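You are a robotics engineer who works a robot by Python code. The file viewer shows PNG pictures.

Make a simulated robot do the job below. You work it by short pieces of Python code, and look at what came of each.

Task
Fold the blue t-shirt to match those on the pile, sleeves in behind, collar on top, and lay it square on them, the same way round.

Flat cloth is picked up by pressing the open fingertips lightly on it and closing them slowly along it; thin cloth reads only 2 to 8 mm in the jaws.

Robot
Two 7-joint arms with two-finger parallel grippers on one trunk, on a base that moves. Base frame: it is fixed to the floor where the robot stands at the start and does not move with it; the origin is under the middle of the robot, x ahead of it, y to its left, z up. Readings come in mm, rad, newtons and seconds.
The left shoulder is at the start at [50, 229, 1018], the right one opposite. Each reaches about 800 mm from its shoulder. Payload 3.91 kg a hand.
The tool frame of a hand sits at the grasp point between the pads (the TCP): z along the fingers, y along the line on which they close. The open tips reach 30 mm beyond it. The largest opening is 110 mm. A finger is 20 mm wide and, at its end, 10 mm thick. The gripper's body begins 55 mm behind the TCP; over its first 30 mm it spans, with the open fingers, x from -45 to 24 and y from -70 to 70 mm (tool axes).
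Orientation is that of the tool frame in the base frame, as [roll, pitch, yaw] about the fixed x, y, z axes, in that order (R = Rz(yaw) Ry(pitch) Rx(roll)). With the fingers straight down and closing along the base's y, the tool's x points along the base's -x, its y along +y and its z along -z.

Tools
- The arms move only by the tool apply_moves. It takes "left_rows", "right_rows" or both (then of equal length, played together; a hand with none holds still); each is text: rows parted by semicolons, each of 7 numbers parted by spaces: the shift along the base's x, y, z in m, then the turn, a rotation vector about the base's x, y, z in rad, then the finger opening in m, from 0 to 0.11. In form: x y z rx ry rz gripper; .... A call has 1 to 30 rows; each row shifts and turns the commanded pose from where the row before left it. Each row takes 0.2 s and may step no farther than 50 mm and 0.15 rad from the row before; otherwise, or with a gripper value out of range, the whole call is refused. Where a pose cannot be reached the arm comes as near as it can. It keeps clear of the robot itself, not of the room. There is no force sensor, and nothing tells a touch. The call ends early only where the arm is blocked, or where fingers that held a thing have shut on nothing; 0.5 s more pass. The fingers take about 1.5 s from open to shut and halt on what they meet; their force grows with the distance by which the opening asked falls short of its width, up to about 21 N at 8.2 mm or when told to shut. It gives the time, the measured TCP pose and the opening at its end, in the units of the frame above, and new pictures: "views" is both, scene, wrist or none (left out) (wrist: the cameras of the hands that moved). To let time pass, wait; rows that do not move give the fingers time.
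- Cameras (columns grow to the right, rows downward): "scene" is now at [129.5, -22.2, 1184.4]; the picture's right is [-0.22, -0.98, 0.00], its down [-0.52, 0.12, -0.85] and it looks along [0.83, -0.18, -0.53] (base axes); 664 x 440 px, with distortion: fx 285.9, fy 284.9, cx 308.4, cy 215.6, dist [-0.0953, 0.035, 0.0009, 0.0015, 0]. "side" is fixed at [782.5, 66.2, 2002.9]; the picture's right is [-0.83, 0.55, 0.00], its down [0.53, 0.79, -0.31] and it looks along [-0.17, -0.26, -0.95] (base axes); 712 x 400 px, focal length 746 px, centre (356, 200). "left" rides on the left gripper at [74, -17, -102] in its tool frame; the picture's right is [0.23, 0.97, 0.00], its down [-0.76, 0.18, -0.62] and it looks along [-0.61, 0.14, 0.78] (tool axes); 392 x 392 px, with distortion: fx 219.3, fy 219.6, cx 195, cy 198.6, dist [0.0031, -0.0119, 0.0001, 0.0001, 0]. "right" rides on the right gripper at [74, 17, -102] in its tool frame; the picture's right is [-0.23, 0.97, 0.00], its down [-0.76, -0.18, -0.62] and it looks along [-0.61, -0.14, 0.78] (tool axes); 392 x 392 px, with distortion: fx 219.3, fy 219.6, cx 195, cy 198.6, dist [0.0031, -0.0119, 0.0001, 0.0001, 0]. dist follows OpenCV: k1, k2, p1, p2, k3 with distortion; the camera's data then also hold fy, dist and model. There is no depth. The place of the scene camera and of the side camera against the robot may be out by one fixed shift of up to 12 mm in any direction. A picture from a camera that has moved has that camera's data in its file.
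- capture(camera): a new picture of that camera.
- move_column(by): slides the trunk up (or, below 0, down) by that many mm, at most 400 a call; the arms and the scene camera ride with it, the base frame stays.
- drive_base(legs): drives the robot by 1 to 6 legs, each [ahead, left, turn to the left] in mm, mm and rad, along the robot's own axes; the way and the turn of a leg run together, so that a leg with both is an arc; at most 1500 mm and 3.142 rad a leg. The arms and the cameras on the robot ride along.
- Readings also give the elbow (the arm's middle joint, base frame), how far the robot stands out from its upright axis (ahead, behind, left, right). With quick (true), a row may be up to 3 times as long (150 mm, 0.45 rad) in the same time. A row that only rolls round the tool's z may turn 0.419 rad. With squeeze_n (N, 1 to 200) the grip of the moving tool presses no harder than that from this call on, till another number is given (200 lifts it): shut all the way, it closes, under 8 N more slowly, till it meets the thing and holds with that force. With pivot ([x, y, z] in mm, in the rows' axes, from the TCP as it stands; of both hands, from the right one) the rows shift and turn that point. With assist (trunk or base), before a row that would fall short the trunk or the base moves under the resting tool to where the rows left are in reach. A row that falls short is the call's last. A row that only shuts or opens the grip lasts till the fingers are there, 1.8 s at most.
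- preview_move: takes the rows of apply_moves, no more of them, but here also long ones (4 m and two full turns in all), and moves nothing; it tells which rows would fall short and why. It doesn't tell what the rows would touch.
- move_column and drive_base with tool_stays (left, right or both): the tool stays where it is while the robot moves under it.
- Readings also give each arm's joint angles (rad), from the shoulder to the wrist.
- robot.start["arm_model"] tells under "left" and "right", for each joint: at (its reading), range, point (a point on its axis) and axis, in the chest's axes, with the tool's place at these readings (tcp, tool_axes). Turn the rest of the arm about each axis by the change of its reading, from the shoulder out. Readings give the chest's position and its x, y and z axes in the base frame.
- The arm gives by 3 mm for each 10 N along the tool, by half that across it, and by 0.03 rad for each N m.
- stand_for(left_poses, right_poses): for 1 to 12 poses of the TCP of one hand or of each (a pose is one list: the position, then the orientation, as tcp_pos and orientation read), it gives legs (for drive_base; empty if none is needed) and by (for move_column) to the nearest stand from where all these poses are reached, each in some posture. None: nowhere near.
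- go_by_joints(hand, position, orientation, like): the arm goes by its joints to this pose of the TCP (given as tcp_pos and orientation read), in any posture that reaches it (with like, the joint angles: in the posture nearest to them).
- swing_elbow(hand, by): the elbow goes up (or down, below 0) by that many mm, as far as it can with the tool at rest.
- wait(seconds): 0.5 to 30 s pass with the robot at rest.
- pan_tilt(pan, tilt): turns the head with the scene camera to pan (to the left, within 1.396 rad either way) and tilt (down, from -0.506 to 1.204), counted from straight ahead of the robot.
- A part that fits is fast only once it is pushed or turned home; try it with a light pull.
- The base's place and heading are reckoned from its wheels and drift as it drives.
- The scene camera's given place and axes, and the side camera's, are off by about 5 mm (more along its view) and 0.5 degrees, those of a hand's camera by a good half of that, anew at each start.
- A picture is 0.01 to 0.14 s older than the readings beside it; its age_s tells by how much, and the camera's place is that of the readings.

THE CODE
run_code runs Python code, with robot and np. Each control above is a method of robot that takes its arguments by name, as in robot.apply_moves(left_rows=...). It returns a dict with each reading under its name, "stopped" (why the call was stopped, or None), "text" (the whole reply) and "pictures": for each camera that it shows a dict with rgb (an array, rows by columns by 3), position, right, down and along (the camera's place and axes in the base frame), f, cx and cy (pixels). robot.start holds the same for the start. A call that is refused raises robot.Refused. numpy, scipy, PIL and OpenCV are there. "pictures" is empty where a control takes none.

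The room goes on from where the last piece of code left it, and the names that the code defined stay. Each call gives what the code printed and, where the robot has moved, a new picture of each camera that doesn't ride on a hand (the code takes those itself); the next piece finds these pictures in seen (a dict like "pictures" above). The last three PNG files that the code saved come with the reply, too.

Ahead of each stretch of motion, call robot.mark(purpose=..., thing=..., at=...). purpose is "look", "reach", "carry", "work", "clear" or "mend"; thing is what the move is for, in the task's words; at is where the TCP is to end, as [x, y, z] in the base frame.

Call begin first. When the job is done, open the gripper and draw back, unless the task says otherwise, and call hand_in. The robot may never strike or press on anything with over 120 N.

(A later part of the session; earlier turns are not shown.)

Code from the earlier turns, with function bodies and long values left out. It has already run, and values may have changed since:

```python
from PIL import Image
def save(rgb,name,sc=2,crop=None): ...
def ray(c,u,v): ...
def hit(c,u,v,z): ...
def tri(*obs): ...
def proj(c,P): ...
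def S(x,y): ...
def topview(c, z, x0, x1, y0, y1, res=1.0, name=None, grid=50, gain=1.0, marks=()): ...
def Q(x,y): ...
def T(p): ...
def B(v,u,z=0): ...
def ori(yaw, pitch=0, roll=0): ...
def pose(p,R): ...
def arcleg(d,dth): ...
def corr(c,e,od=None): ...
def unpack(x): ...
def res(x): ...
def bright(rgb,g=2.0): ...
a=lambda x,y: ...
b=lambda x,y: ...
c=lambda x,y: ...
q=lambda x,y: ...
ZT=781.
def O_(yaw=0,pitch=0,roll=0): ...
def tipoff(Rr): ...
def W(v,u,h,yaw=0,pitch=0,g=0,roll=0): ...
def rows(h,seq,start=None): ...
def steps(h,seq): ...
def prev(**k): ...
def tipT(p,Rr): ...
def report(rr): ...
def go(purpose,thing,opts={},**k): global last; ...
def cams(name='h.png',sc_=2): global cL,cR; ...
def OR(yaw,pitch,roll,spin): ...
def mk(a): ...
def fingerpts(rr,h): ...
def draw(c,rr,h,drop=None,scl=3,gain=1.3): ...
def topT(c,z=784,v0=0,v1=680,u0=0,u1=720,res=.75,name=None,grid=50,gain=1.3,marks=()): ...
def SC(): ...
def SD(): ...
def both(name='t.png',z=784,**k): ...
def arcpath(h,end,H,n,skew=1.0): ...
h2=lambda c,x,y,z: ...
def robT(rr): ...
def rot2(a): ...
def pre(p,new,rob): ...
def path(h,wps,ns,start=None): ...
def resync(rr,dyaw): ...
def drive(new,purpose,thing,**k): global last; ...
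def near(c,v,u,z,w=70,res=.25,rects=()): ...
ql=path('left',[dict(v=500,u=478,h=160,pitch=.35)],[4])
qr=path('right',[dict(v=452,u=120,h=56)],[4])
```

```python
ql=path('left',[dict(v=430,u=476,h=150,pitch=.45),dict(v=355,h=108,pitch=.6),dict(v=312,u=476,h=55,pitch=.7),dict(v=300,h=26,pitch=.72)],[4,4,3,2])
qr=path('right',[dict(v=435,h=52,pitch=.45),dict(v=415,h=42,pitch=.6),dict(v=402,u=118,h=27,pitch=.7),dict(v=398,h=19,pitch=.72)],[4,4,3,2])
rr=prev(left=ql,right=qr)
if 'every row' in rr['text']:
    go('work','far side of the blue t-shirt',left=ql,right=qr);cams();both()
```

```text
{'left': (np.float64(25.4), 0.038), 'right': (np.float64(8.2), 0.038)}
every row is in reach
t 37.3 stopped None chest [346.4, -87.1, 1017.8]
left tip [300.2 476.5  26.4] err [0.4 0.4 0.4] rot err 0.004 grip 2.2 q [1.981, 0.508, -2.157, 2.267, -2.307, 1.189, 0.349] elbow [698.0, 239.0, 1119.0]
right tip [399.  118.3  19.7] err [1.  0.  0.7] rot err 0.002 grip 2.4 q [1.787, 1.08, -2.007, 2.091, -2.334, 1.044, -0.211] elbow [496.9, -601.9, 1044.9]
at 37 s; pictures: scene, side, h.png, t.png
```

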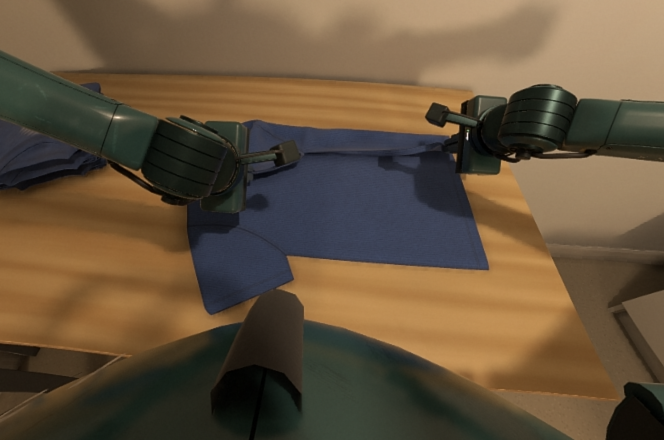

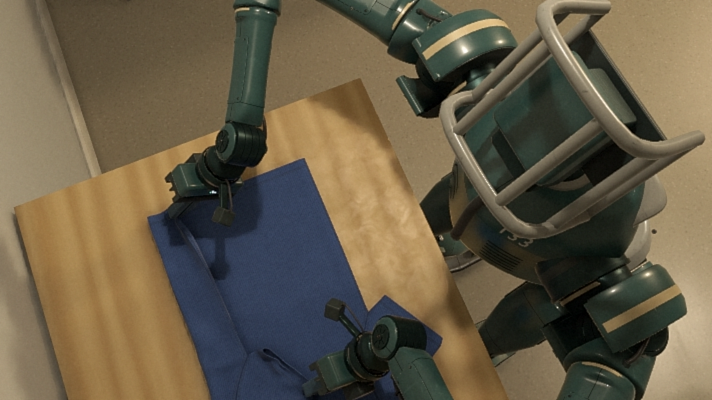

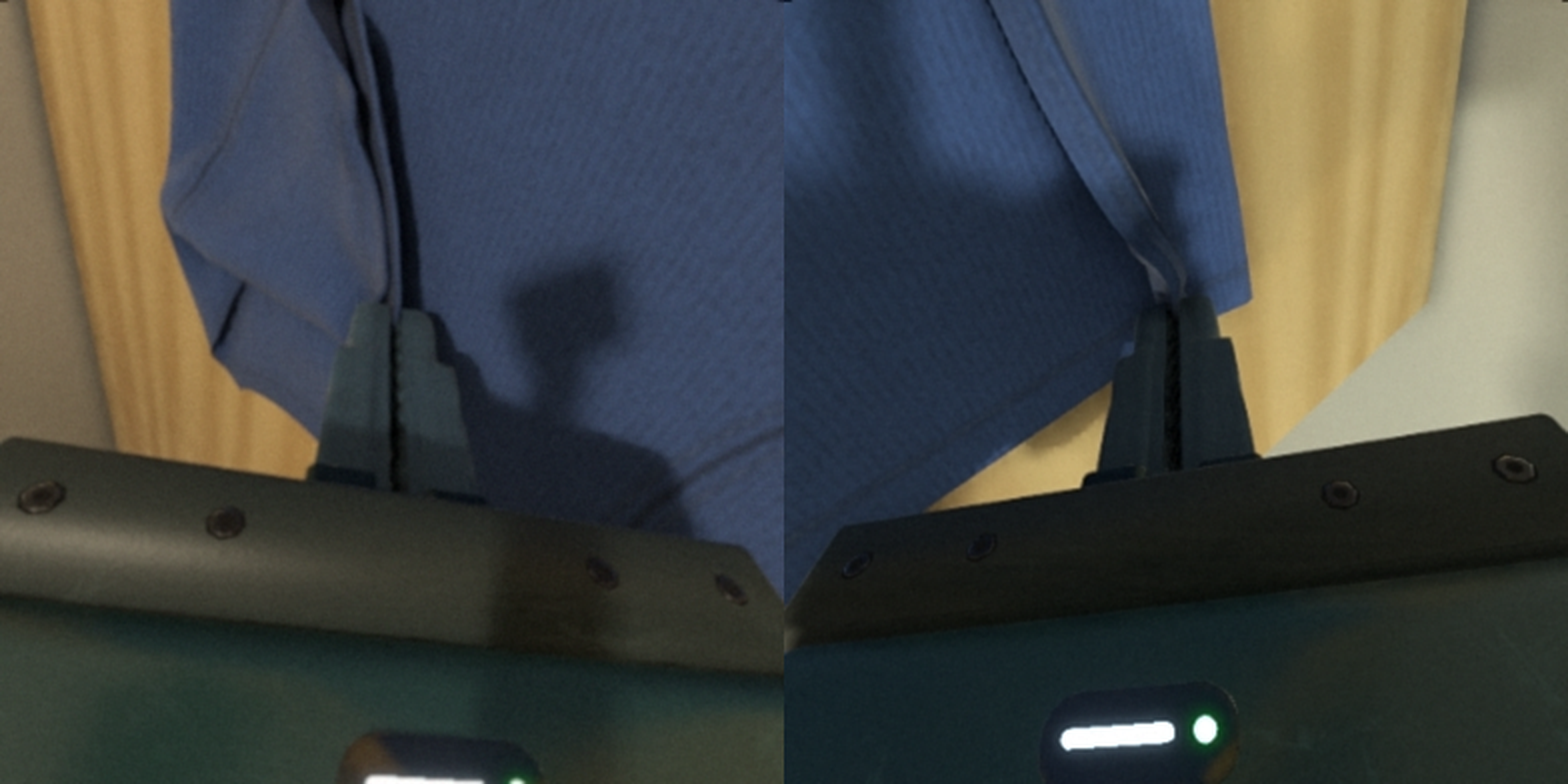

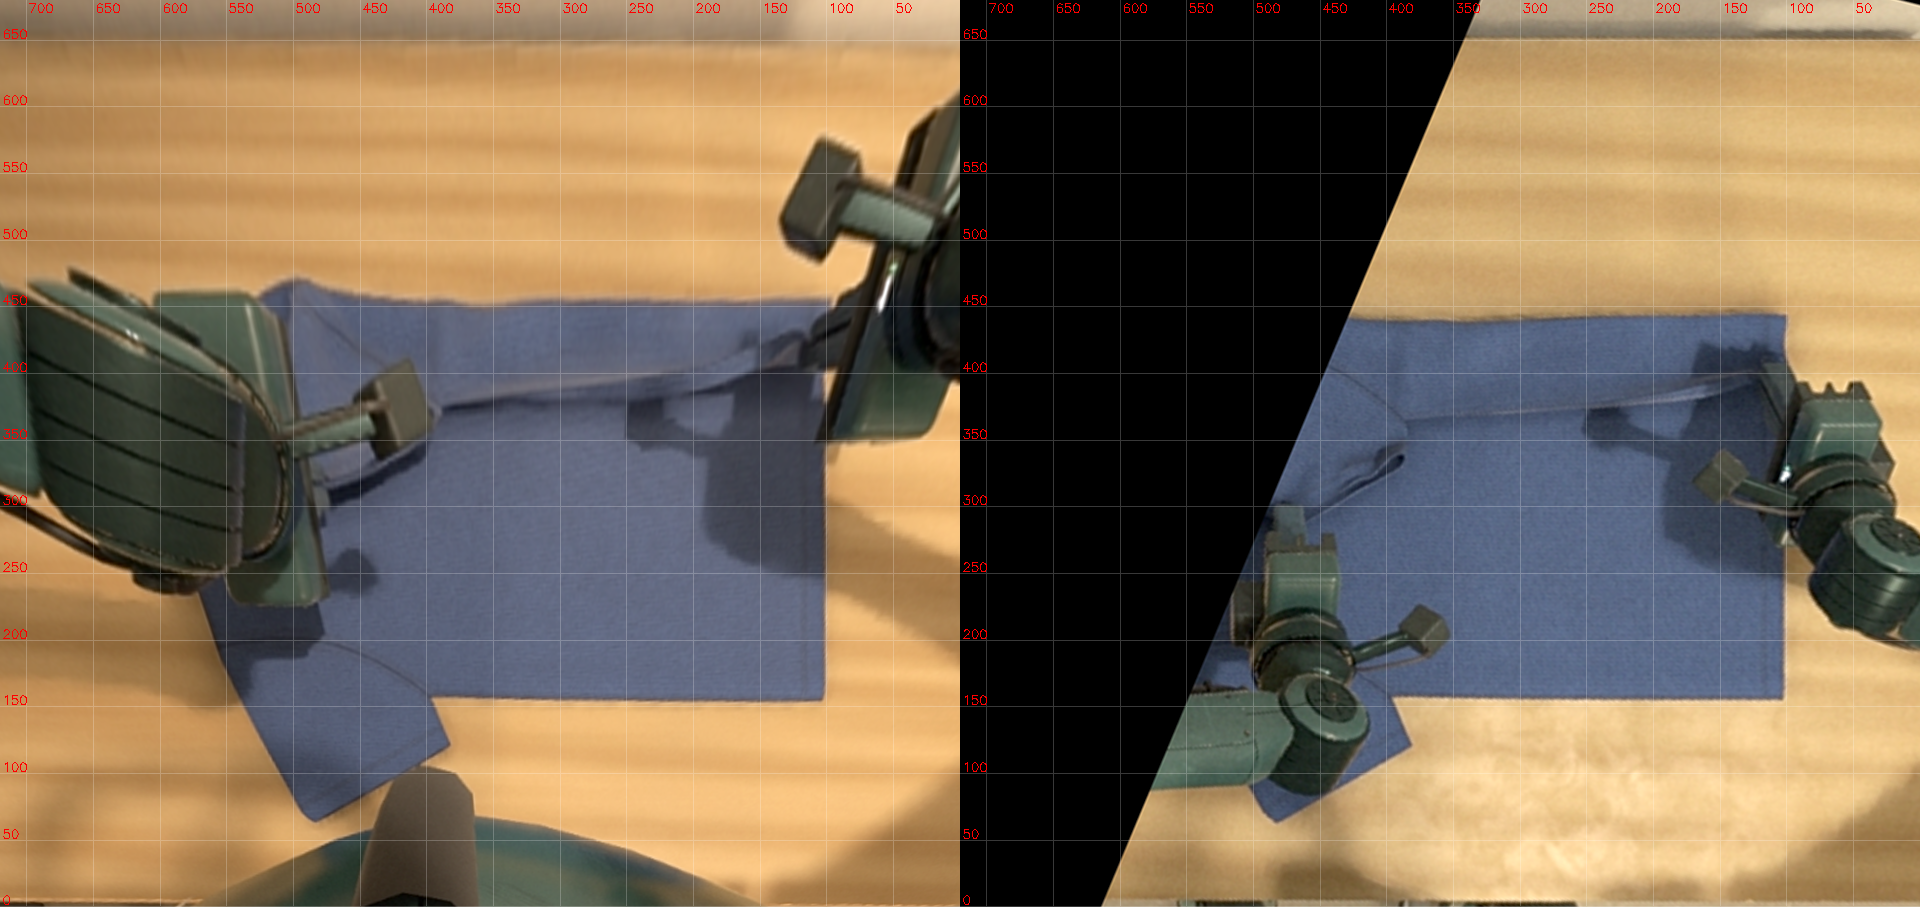

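```python
Image.fromarray(np.hstack([near(cL,385,500,788,120,.3),near(cR,400,160,784,120,.3)])).save('a.png')
save(bright(cL['rgb'],1.8),'b.png',5,(60,0,260,220))
```

```text
at 37 s; pictures: a.png, b.png
```

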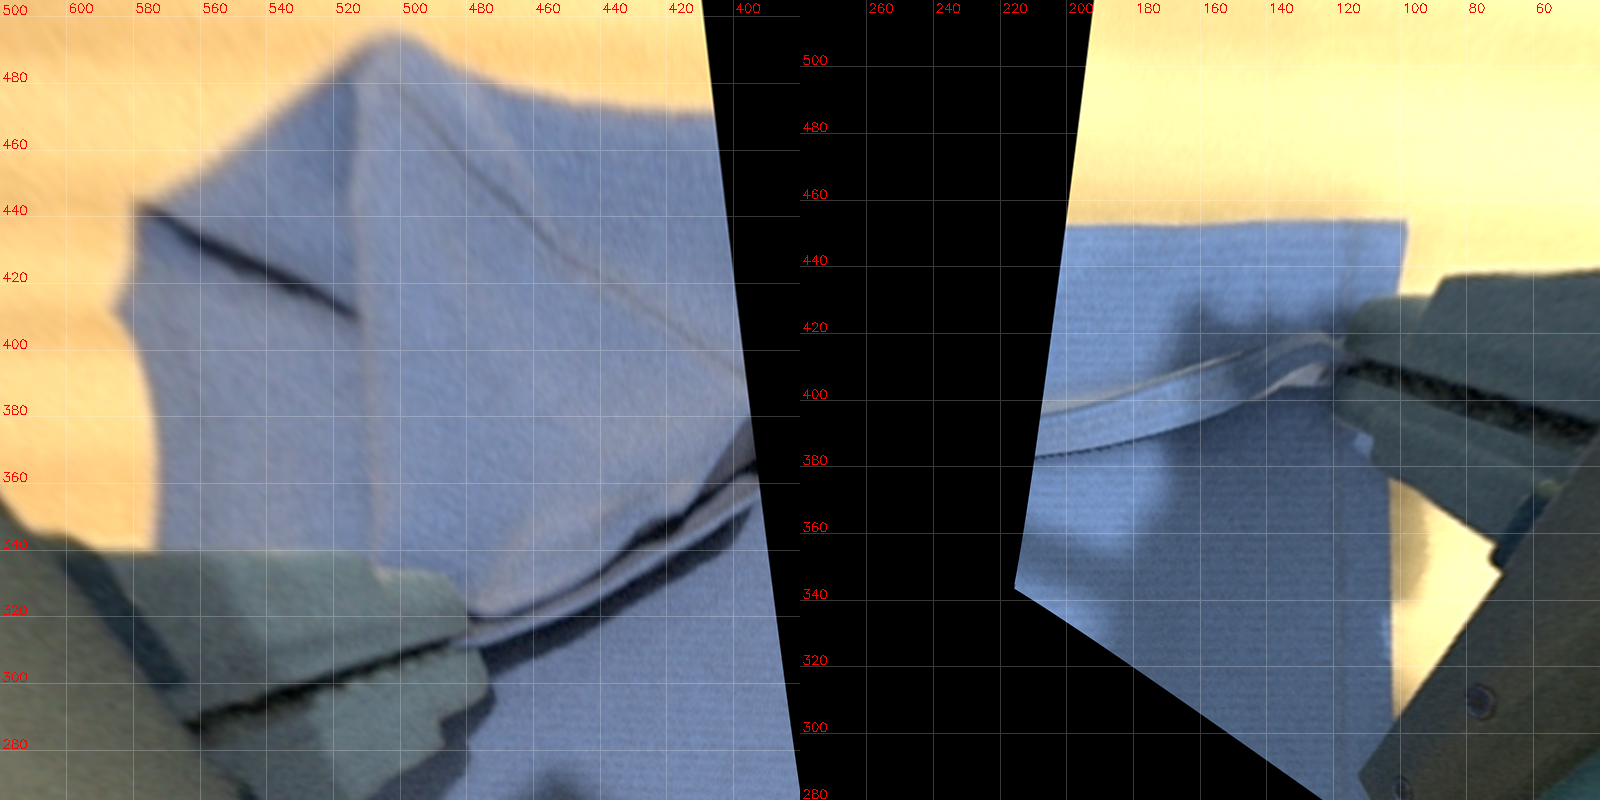

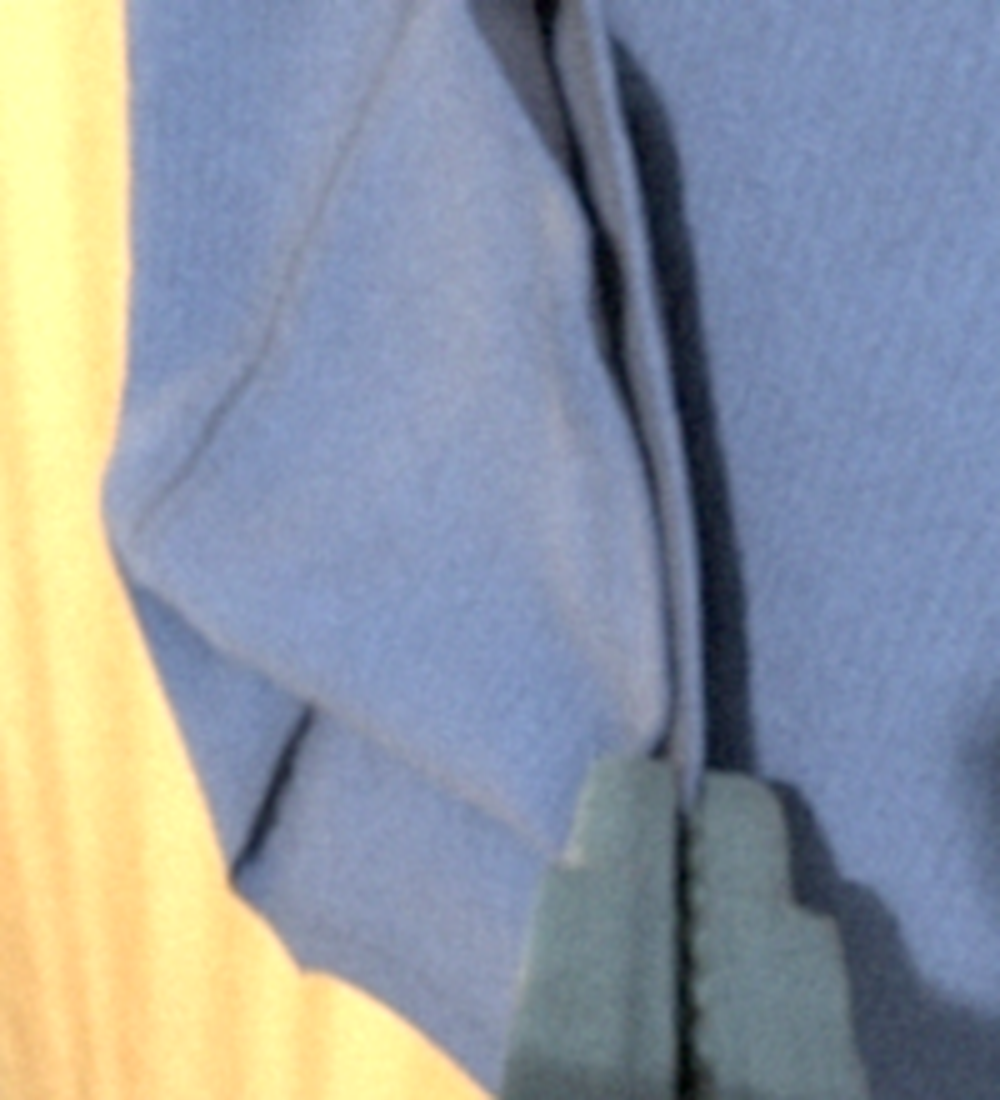

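```python
ql=path('left',[dict(v=345,u=458,h=105,pitch=.6),dict(v=425,u=444,h=150,pitch=.45)],[4,4])
rr=prev(left=ql)
go('mend','far sleeve of the blue t-shirt',left=ql);cams()
save(bright(robot.capture(camera='scene')['pictures']['scene']['rgb'],1.6),'a.png',4,(150,20,500,260))
```

```text
{'left': (np.float64(26.2), 0.038)}
every row is in reach
t 39.4 stopped None chest [346.4, -87.0, 1017.1]
left tip [424.1 444.3 150.3] err [-0.7  0.5  0.3] rot err 0.005 grip 2.2 q [2.059, 0.319, -1.906, 1.473, -1.482, 1.223, -0.508] elbow [699.1, 181.7, 1151.9]
right tip [399.  118.3  19.7] err [1.  0.  0.7] rot err 0.002 grip 2.4 q [1.789, 1.08, -2.007, 2.091, -2.332, 1.045, -0.213] elbow [496.8, -602.0, 1044.0]
at 40 s; pictures: scene, side, h.png, a.png
```

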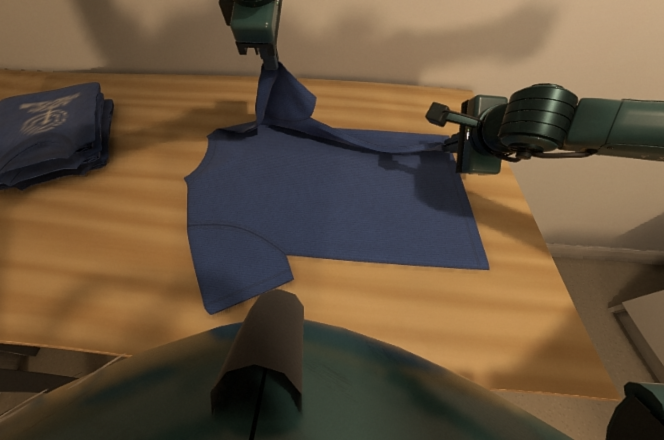

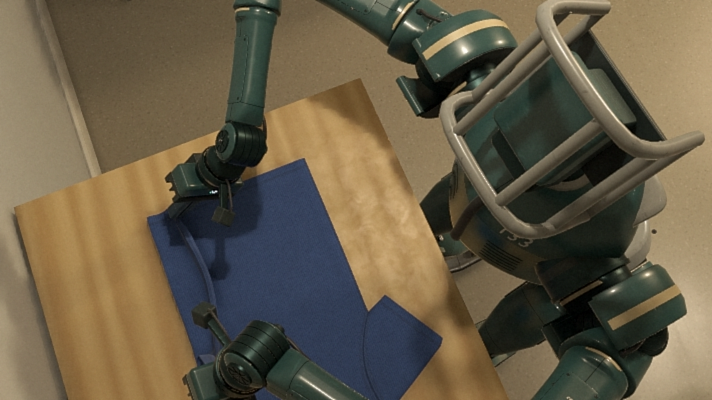

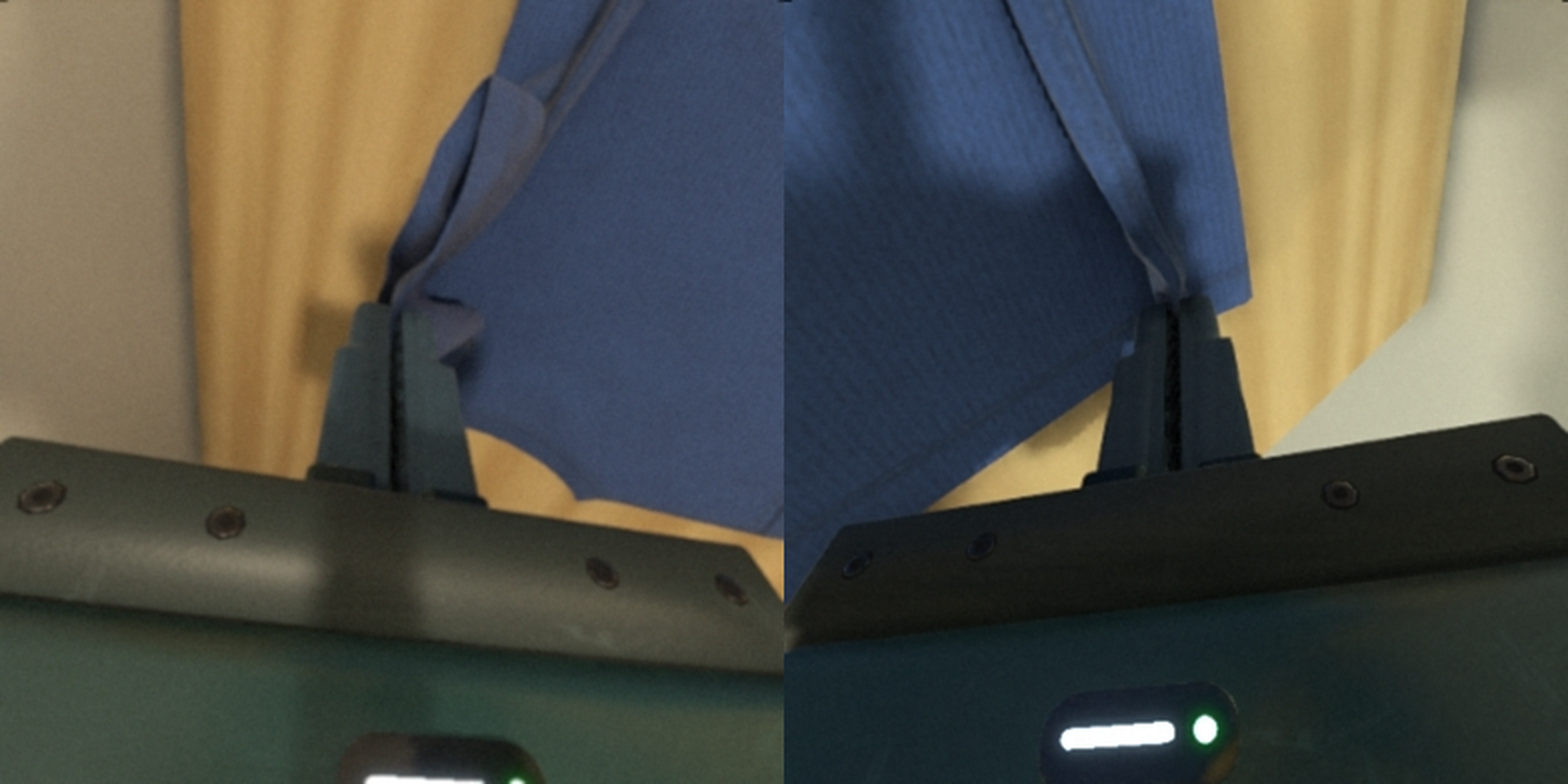

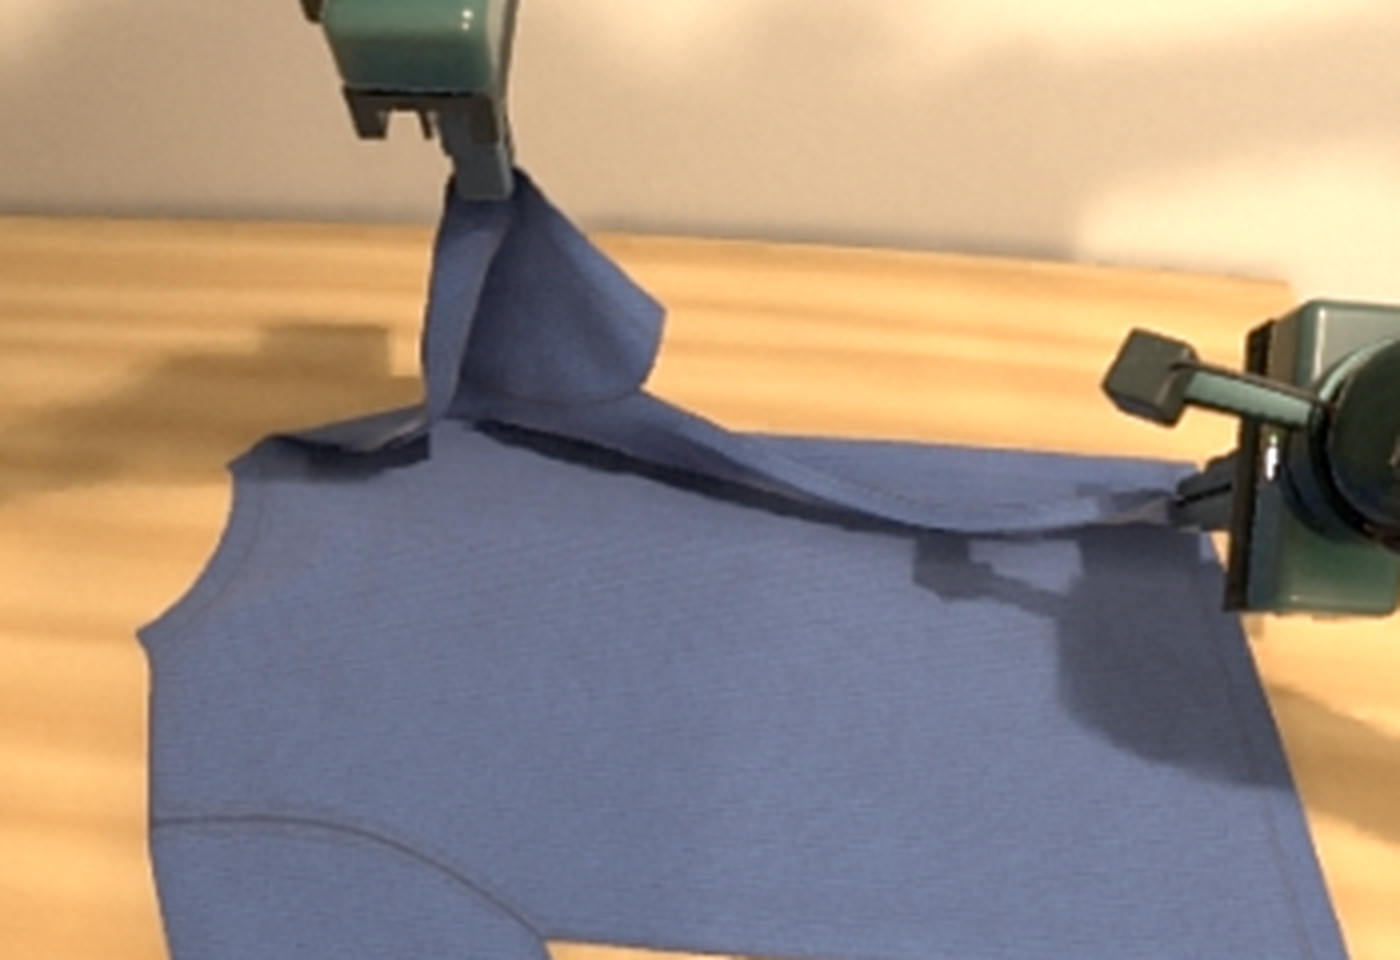

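```python
ql=path('left',[dict(v=478,u=452,h=180,pitch=.4)],[4])
go('mend','far sleeve of the blue t-shirt',left=ql);cams()
save(bright(robot.capture(camera='scene')['pictures']['scene']['rgb'],1.6),'a.png',4,(150,0,500,240))
```

```text
t 40.9 stopped None chest [346.5, -87.1, 1017.1]
left tip [477.6 452.4 179.8] err [-0.4  0.3 -0.2] rot err 0.007 grip 2.2 q [2.007, 0.201, -1.854, 1.086, -1.389, 1.316, -0.778] elbow [707.0, 144.0, 1142.1]
right tip [399.  118.2  19.7] err [ 1.  -0.1  0.7] rot err 0.002 grip 2.4 q [1.789, 1.08, -2.007, 2.091, -2.332, 1.045, -0.213] elbow [496.0, -601.9, 1044.0]
at 41 s; pictures: scene, side, h.png, a.png
```

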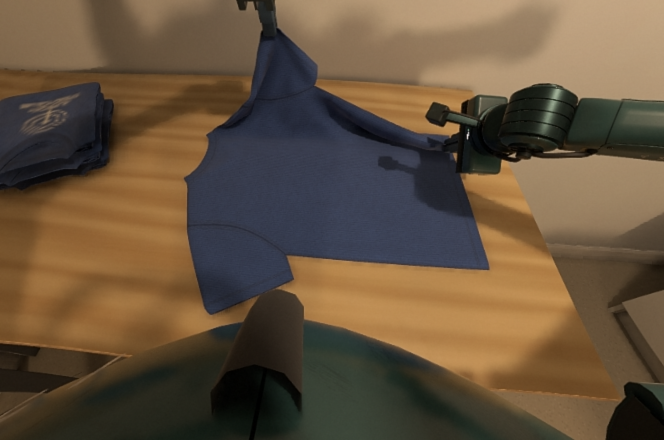

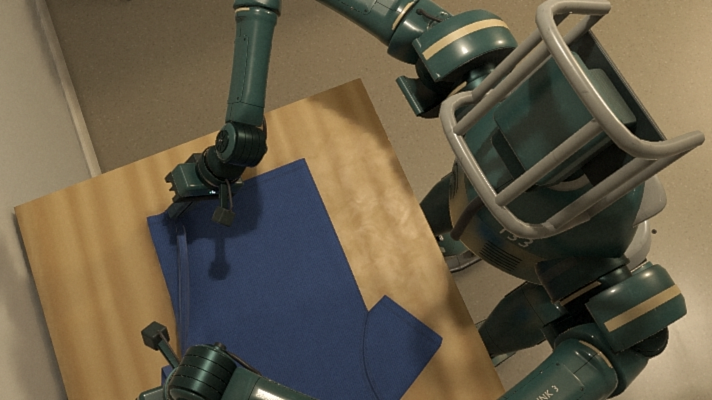

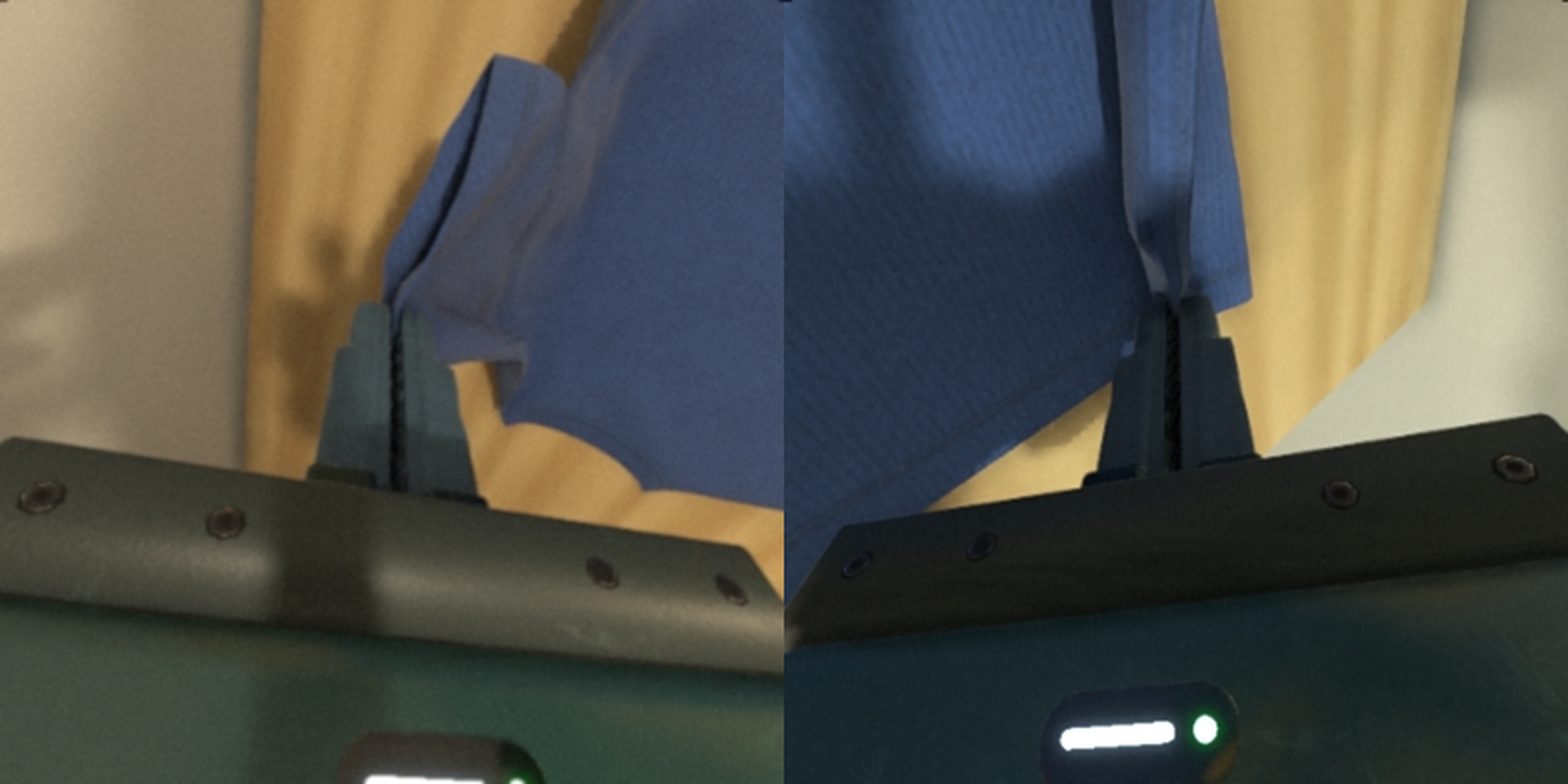

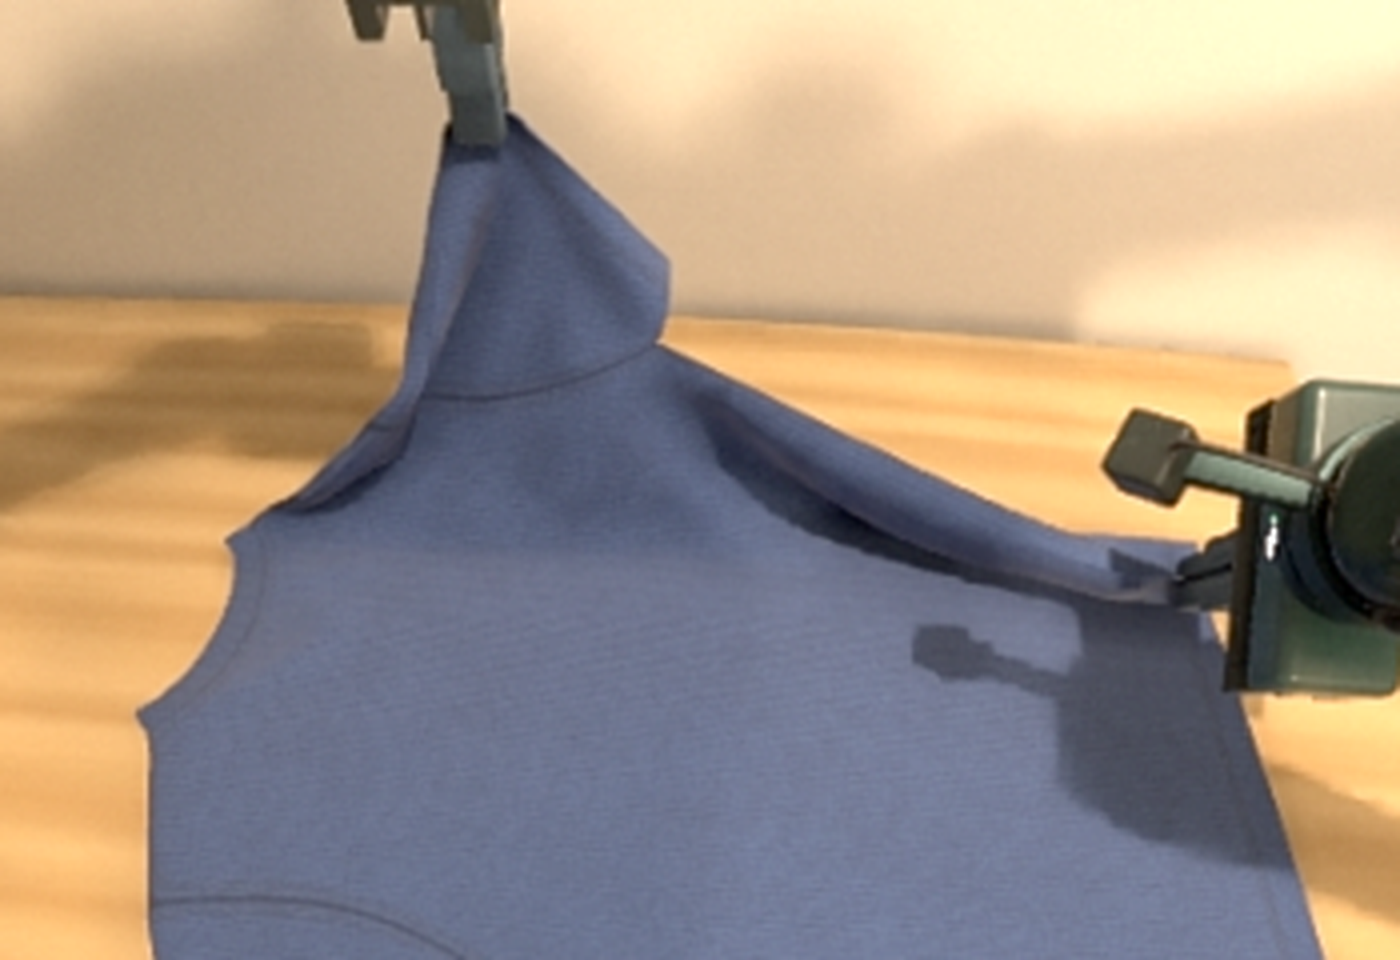

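```python
cs=SC();LLc=cL
def T3(X): return np.r_[T(X),round(X[2]-ZT,1)]
a=lambda x,y:(cs,150+(x+.5)/4-.5,(y+.5)/4-.5)
b=lambda x,y:(cL,x/2-.5,y/2-.5)
for n,o in dict(neckf=[a(226,541),b(503,421)],neckn=[a(136,713),b(641,491)],armpit=[a(658,344),b(567,84)],slf=[a(670,265),b(497,55)],bend=[a(400,395),b(500,358)]).items():
    X,e=tri(*o);print(n,T3(X),e)
print(T(hit(*a(278,505),786)), 'tip px',(proj(cs,B(478,452,ZT+180))-[150,0])*4)
save(bright(cL['rgb'],1.8),'b.png',5,(170,10,350,260))
```

```text
neckf [4.155e+02 5.907e+02 5.000e-01] [np.float64(0.7), np.float64(0.7)]
neckn [296.4 597.9   0. ] [np.float64(0.1), np.float64(0.1)]
armpit [459.5 374.4  91.5] [np.float64(2.6), np.float64(2.6)]
slf [483.5 372.  117.1] [np.float64(1.7), np.float64(1.7)]
bend [439.4 497.4  73.1] [np.float64(2.4), np.float64(2.4)]
[440.8 569.9] tip px [483.70774296 114.77897527]
at 41 s; pictures: b.png
```

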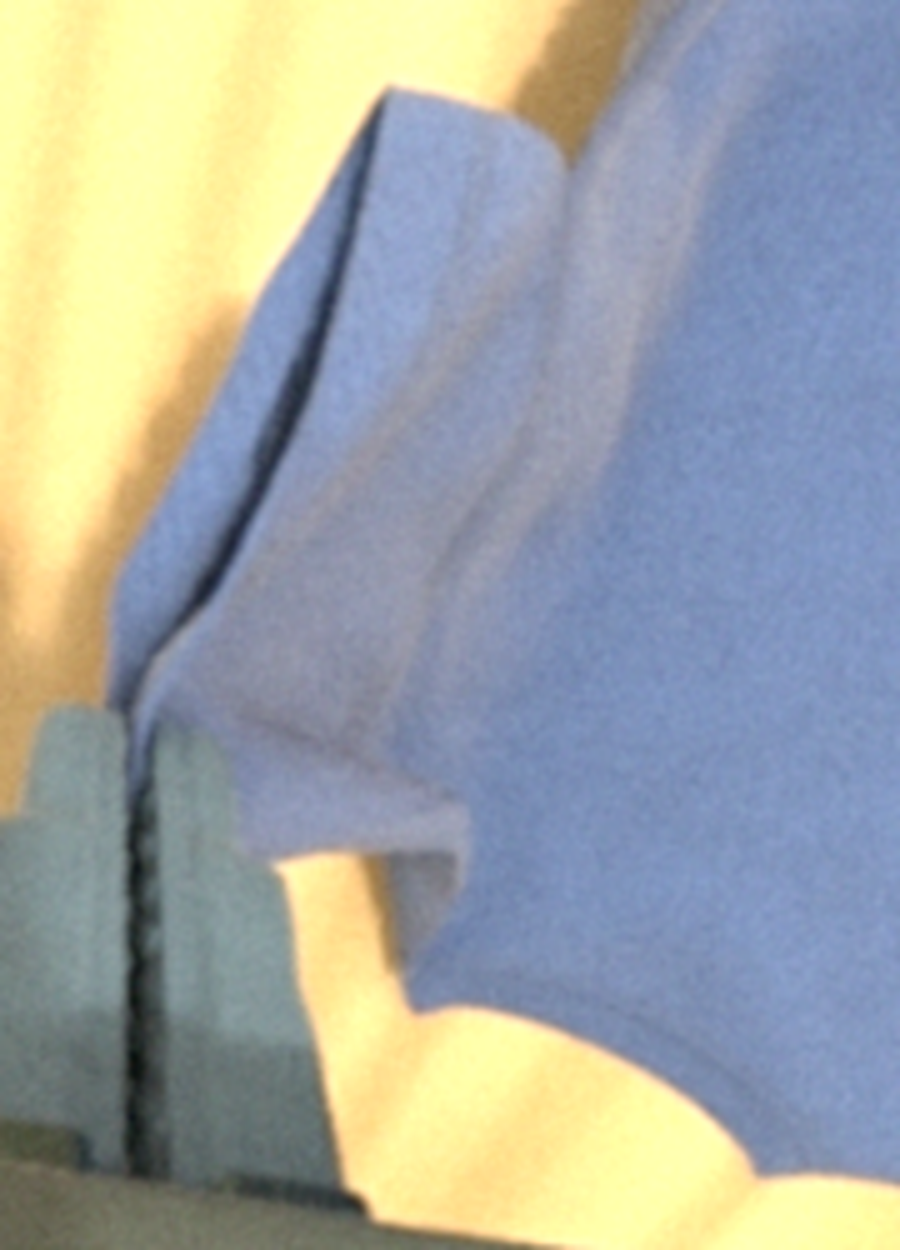

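```python
ql=path('left',[dict(v=420,u=443,h=160,pitch=.45,yaw=-.35),dict(v=350,u=438,h=122,pitch=.55,yaw=-.4),dict(v=303,u=441,h=70,pitch=.65,yaw=-.3),dict(v=287,u=450,h=30,pitch=.72,yaw=-.1),dict(v=283,u=463,h=22,yaw=0)],[3,3,3,3,2])
qr=path('right',[dict(v=397),dict(v=385,h=15)],[6,8])
rr=prev(left=ql,right=qr)
if 'every row' in rr['text']:
    go('work','far side of the blue t-shirt',left=ql,right=qr);cams();both()
```

```text
{'left': (np.float64(29.0), 0.118), 'right': (np.float64(2.3), 0)}
every row is in reach
t 44.4 stopped None chest [346.4, -87.1, 1017.6]
left tip [282.8 463.   22.2] err [-0.2 -0.   0.2] rot err 0.007 grip 2.2 q [1.873, 0.506, -2.056, 2.304, -2.339, 1.311, 0.353] elbow [707.0, 236.0, 1091.9]
right tip [385.4 118.1  15.8] err [0.5 0.1 0.8] rot err 0.001 grip 2.4 q [1.777, 1.107, -2.009, 2.142, -2.365, 1.063, -0.187] elbow [489.8, -605.1, 1040.8]
at 45 s; pictures: scene, side, h.png, t.png
```

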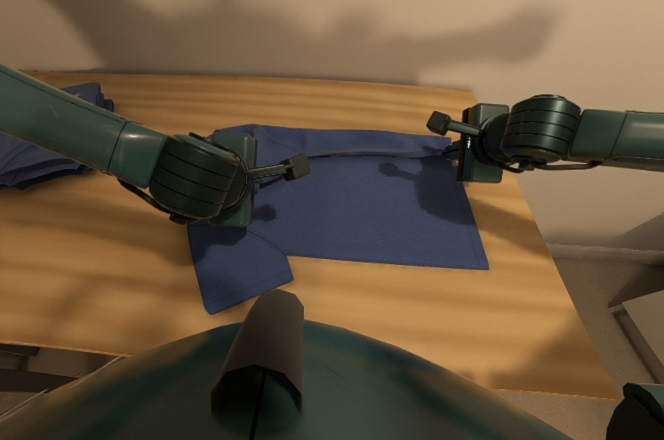

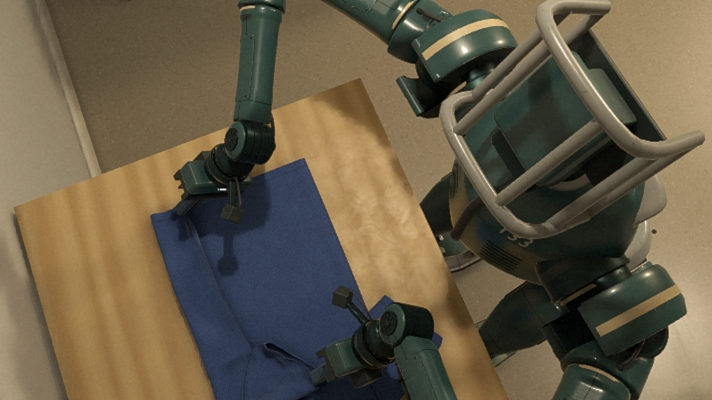

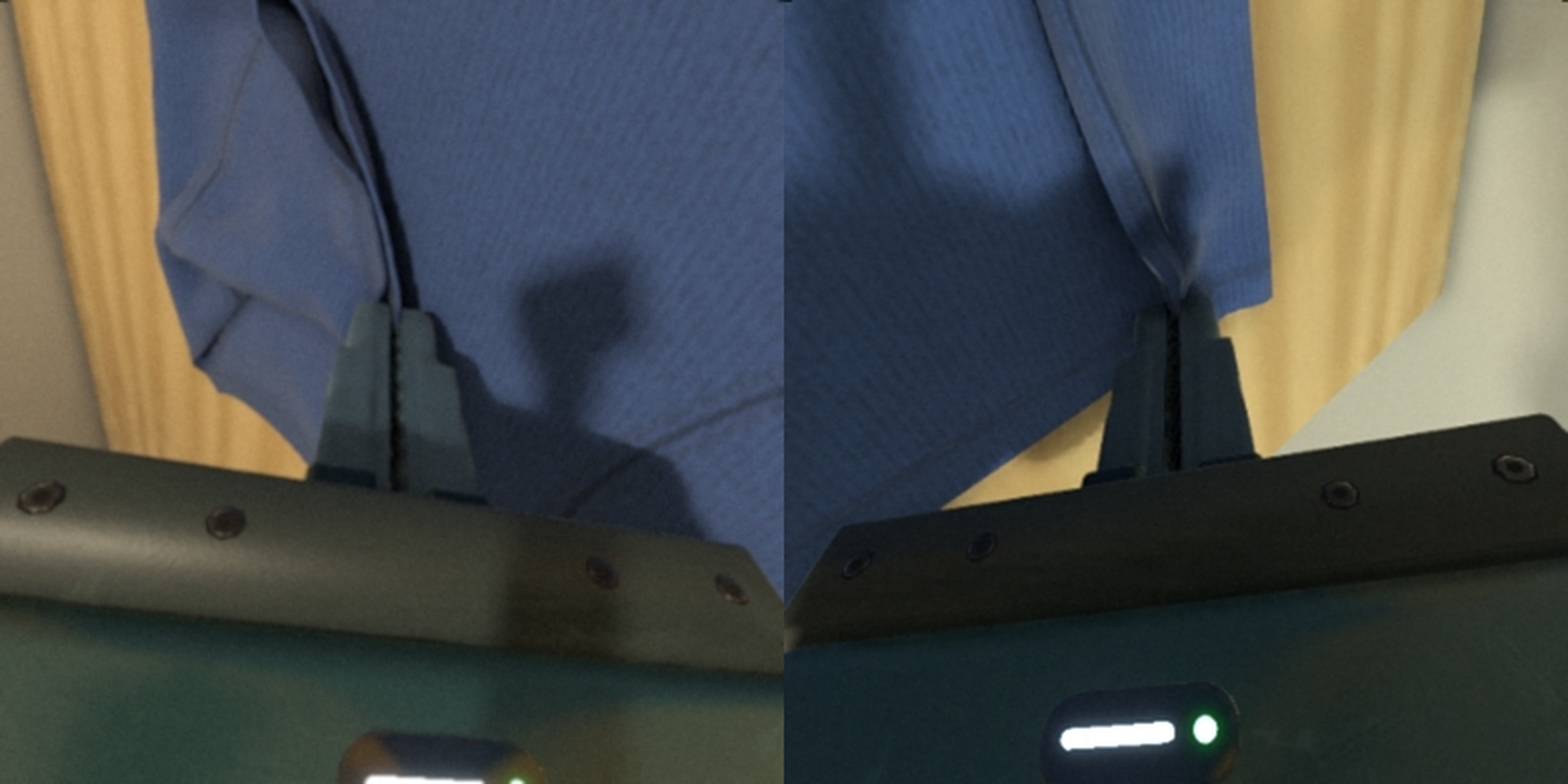

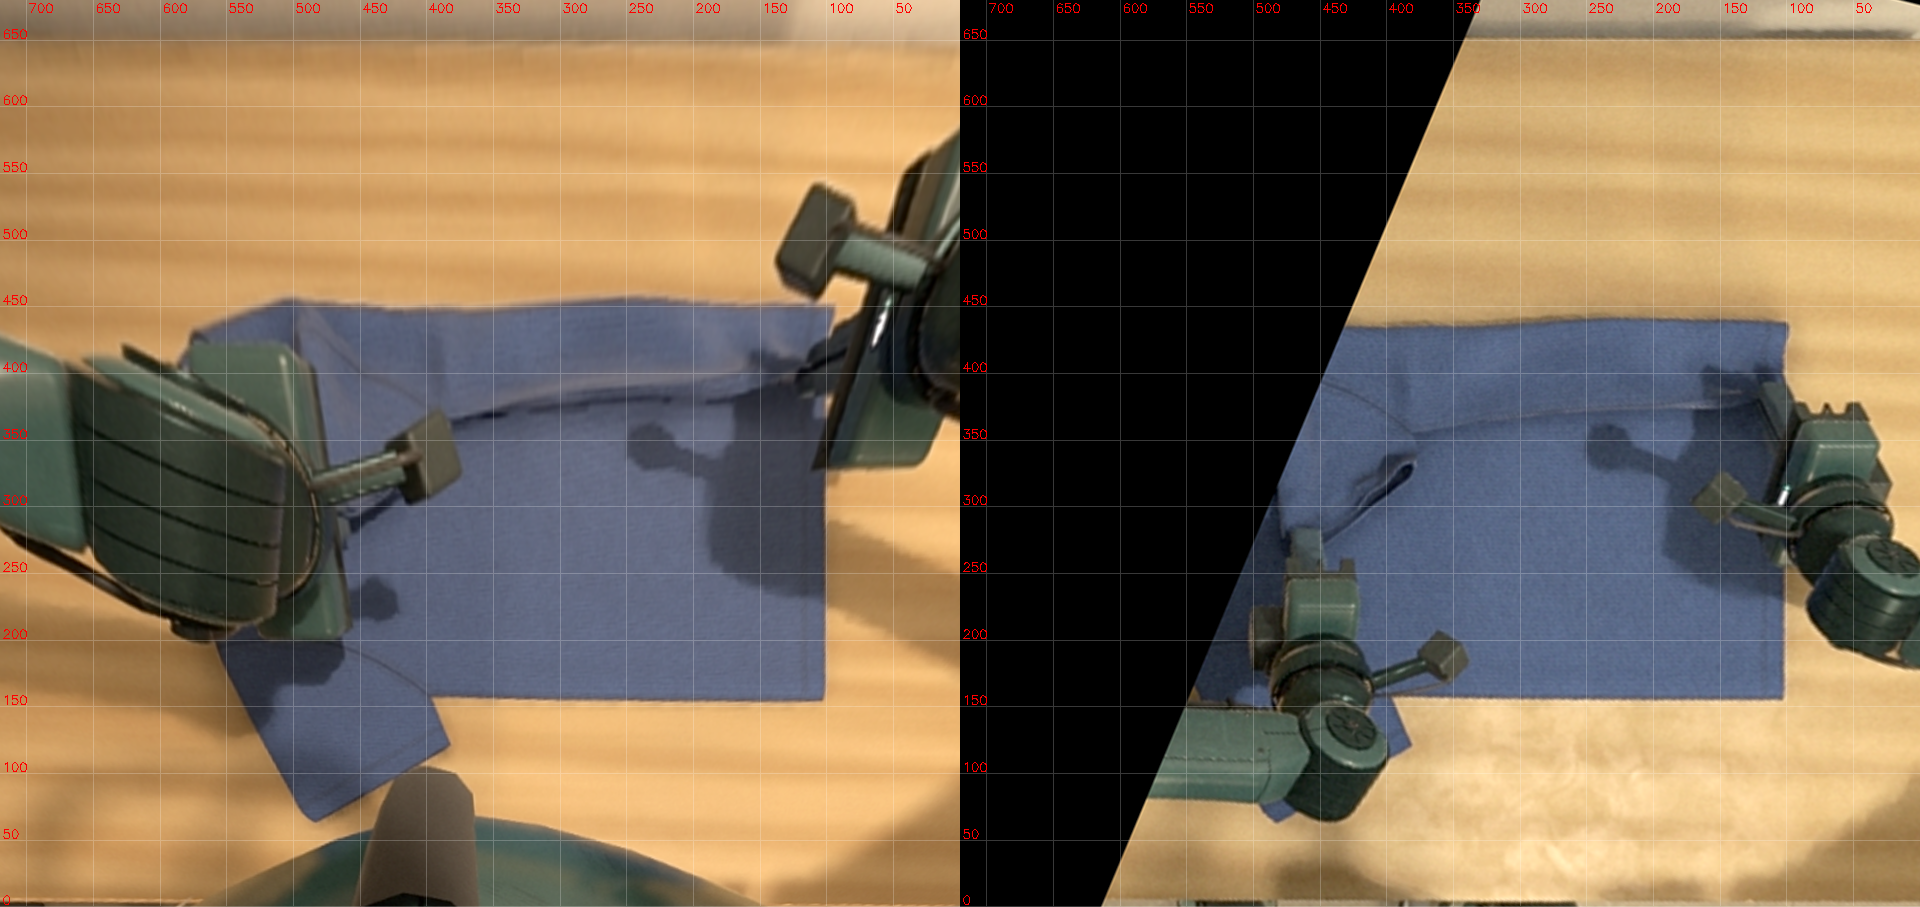

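```python
ql=path('left',[dict(g=22,h=23),dict(v=255,h=42,g=30,pitch=.66),dict(v=160,u=475,h=60,pitch=.3,g=38),dict(v=84,u=481,h=28,pitch=0)],[3,2,4,4])
qr=path('right',[dict(g=22,h=18),dict(v=357,h=36,g=30,pitch=.66),dict(v=250,u=117,h=55,pitch=.3,g=38),dict(v=174,h=24,pitch=0)],[3,2,4,4])
rr=prev(left=ql+path('left',[dict(h=0)],[1],ql[-1]),right=qr+path('right',[dict(h=-4)],[1],qr[-1]))
l2=path('left',[dict(v=130,h=105),dict(v=245,h=160,pitch=-.15),dict(v=360,h=110,pitch=-.3),dict(v=410,h=22,pitch=-.35)],[3,3,3,3],ql[-1])
r2=path('right',[dict(v=200,h=35),dict(v=240,h=52,pitch=-.3),dict(v=275,h=40,pitch=-.55),dict(v=292,h=15,pitch=-.7)],[3,3,3,3],qr[-1])
rr=prev(left=ql+l2,right=qr+r2)
```

```text
{'left': (np.float64(28.0), 0.09), 'right': (np.float64(28.0), 0.09)}
left hand would fall short: row 13 (row 13: joint 4 at its end (1 is at the shoulder); short by 11.0 mm and 0.035 rad; the last pose is in reach with the trunk moved by -50.0 mm; with assist the robot looks for a place from which the rows are in reach)
{'left': (np.float64(48.6), 0.09), 'right': (np.float64(28.0), 0.1)}
left hand would fall short: row 13 (row 13: joint 4 at its end (1 is at the shoulder); short by 11.0 mm and 0.035 rad; another posture of the arm reaches the last pose; with assist the robot looks for a place from which the rows are in reach)
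at 45 s; pictures: scene, side
```

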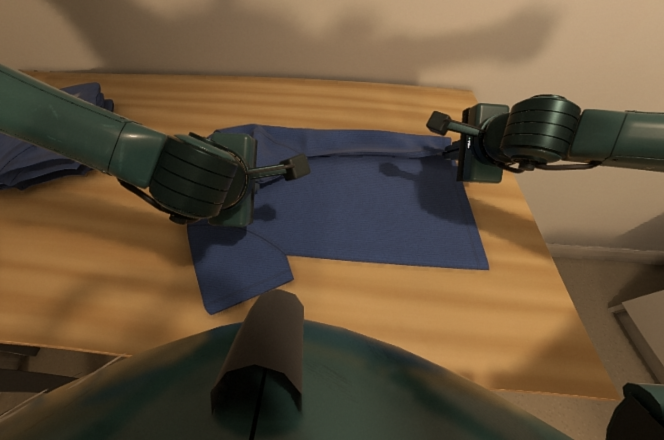

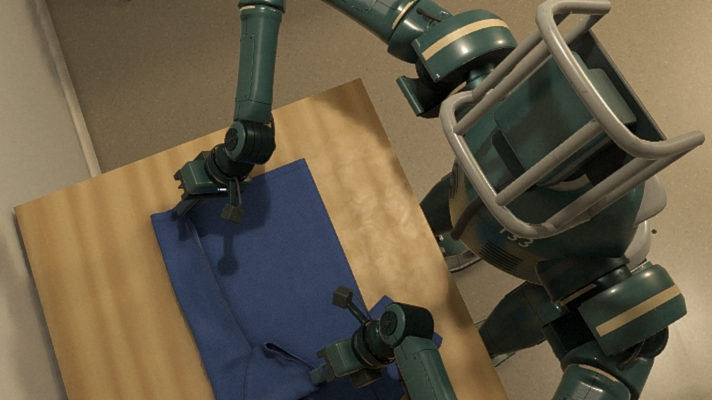

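```python
ql=path('left',[dict(g=22,h=23),dict(v=250,h=45,g=30,pitch=.66)],[3,3])
qr=path('right',[dict(g=22,h=18),dict(v=352,h=39,g=30,pitch=.66)],[3,3])
go('clear','far side of the blue t-shirt',left=ql,right=qr)
cams()
for up in(80,120):
    l2=path('left',[dict(v=160,u=475,h=60-up,pitch=.3,g=38),dict(v=84,u=481,h=0-up,pitch=0)],[5,4])
    r2=path('right',[dict(v=250,u=117,h=55-up,pitch=.3,g=38),dict(v=174,h=-4-up,pitch=0)],[5,4])
    l2+=path('left',[dict(v=130,h=105-up),dict(v=245,h=160-up,pitch=-.15),dict(v=360,h=110-up,pitch=-.3),dict(v=410,h=22-up,pitch=-.3)],[3,3,3,3],l2[-1])
    r2+=path('right',[dict(v=200,h=35-up),dict(v=240,h=52-up,pitch=-.3),dict(v=275,h=40-up,pitch=-.55),dict(v=292,h=15-up,pitch=-.7)],[3,3,3,3],r2[-1])
    rr=prev(left=l2,right=r2)
```

```text
t 46.6 stopped None chest [346.4, -87.0, 1017.0]
left tip [249.6 463.   45.1] err [-0.4  0.   0.1] rot err 0.006 grip 30.6 q [1.939, 0.529, -1.981, 2.395, -2.178, 1.356, 0.346] elbow [698.9, 243.0, 1109.1]
right tip [352.8 117.6  40.9] err [ 0.7 -0.7  1.9] rot err 0.005 grip 29.8 q [1.888, 1.161, -2.011, 2.241, -2.217, 1.15, -0.244] elbow [471.0, -610.7, 1052.8]
{'left': (np.float64(48.3), 0.075), 'right': (np.float64(22.4), 0.1)}
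every row is in reach
{'left': (np.float64(48.3), 0.075), 'right': (np.float64(29.5), 0.1)}
every row is in reach
at 47 s; pictures: scene, side, h.png
```

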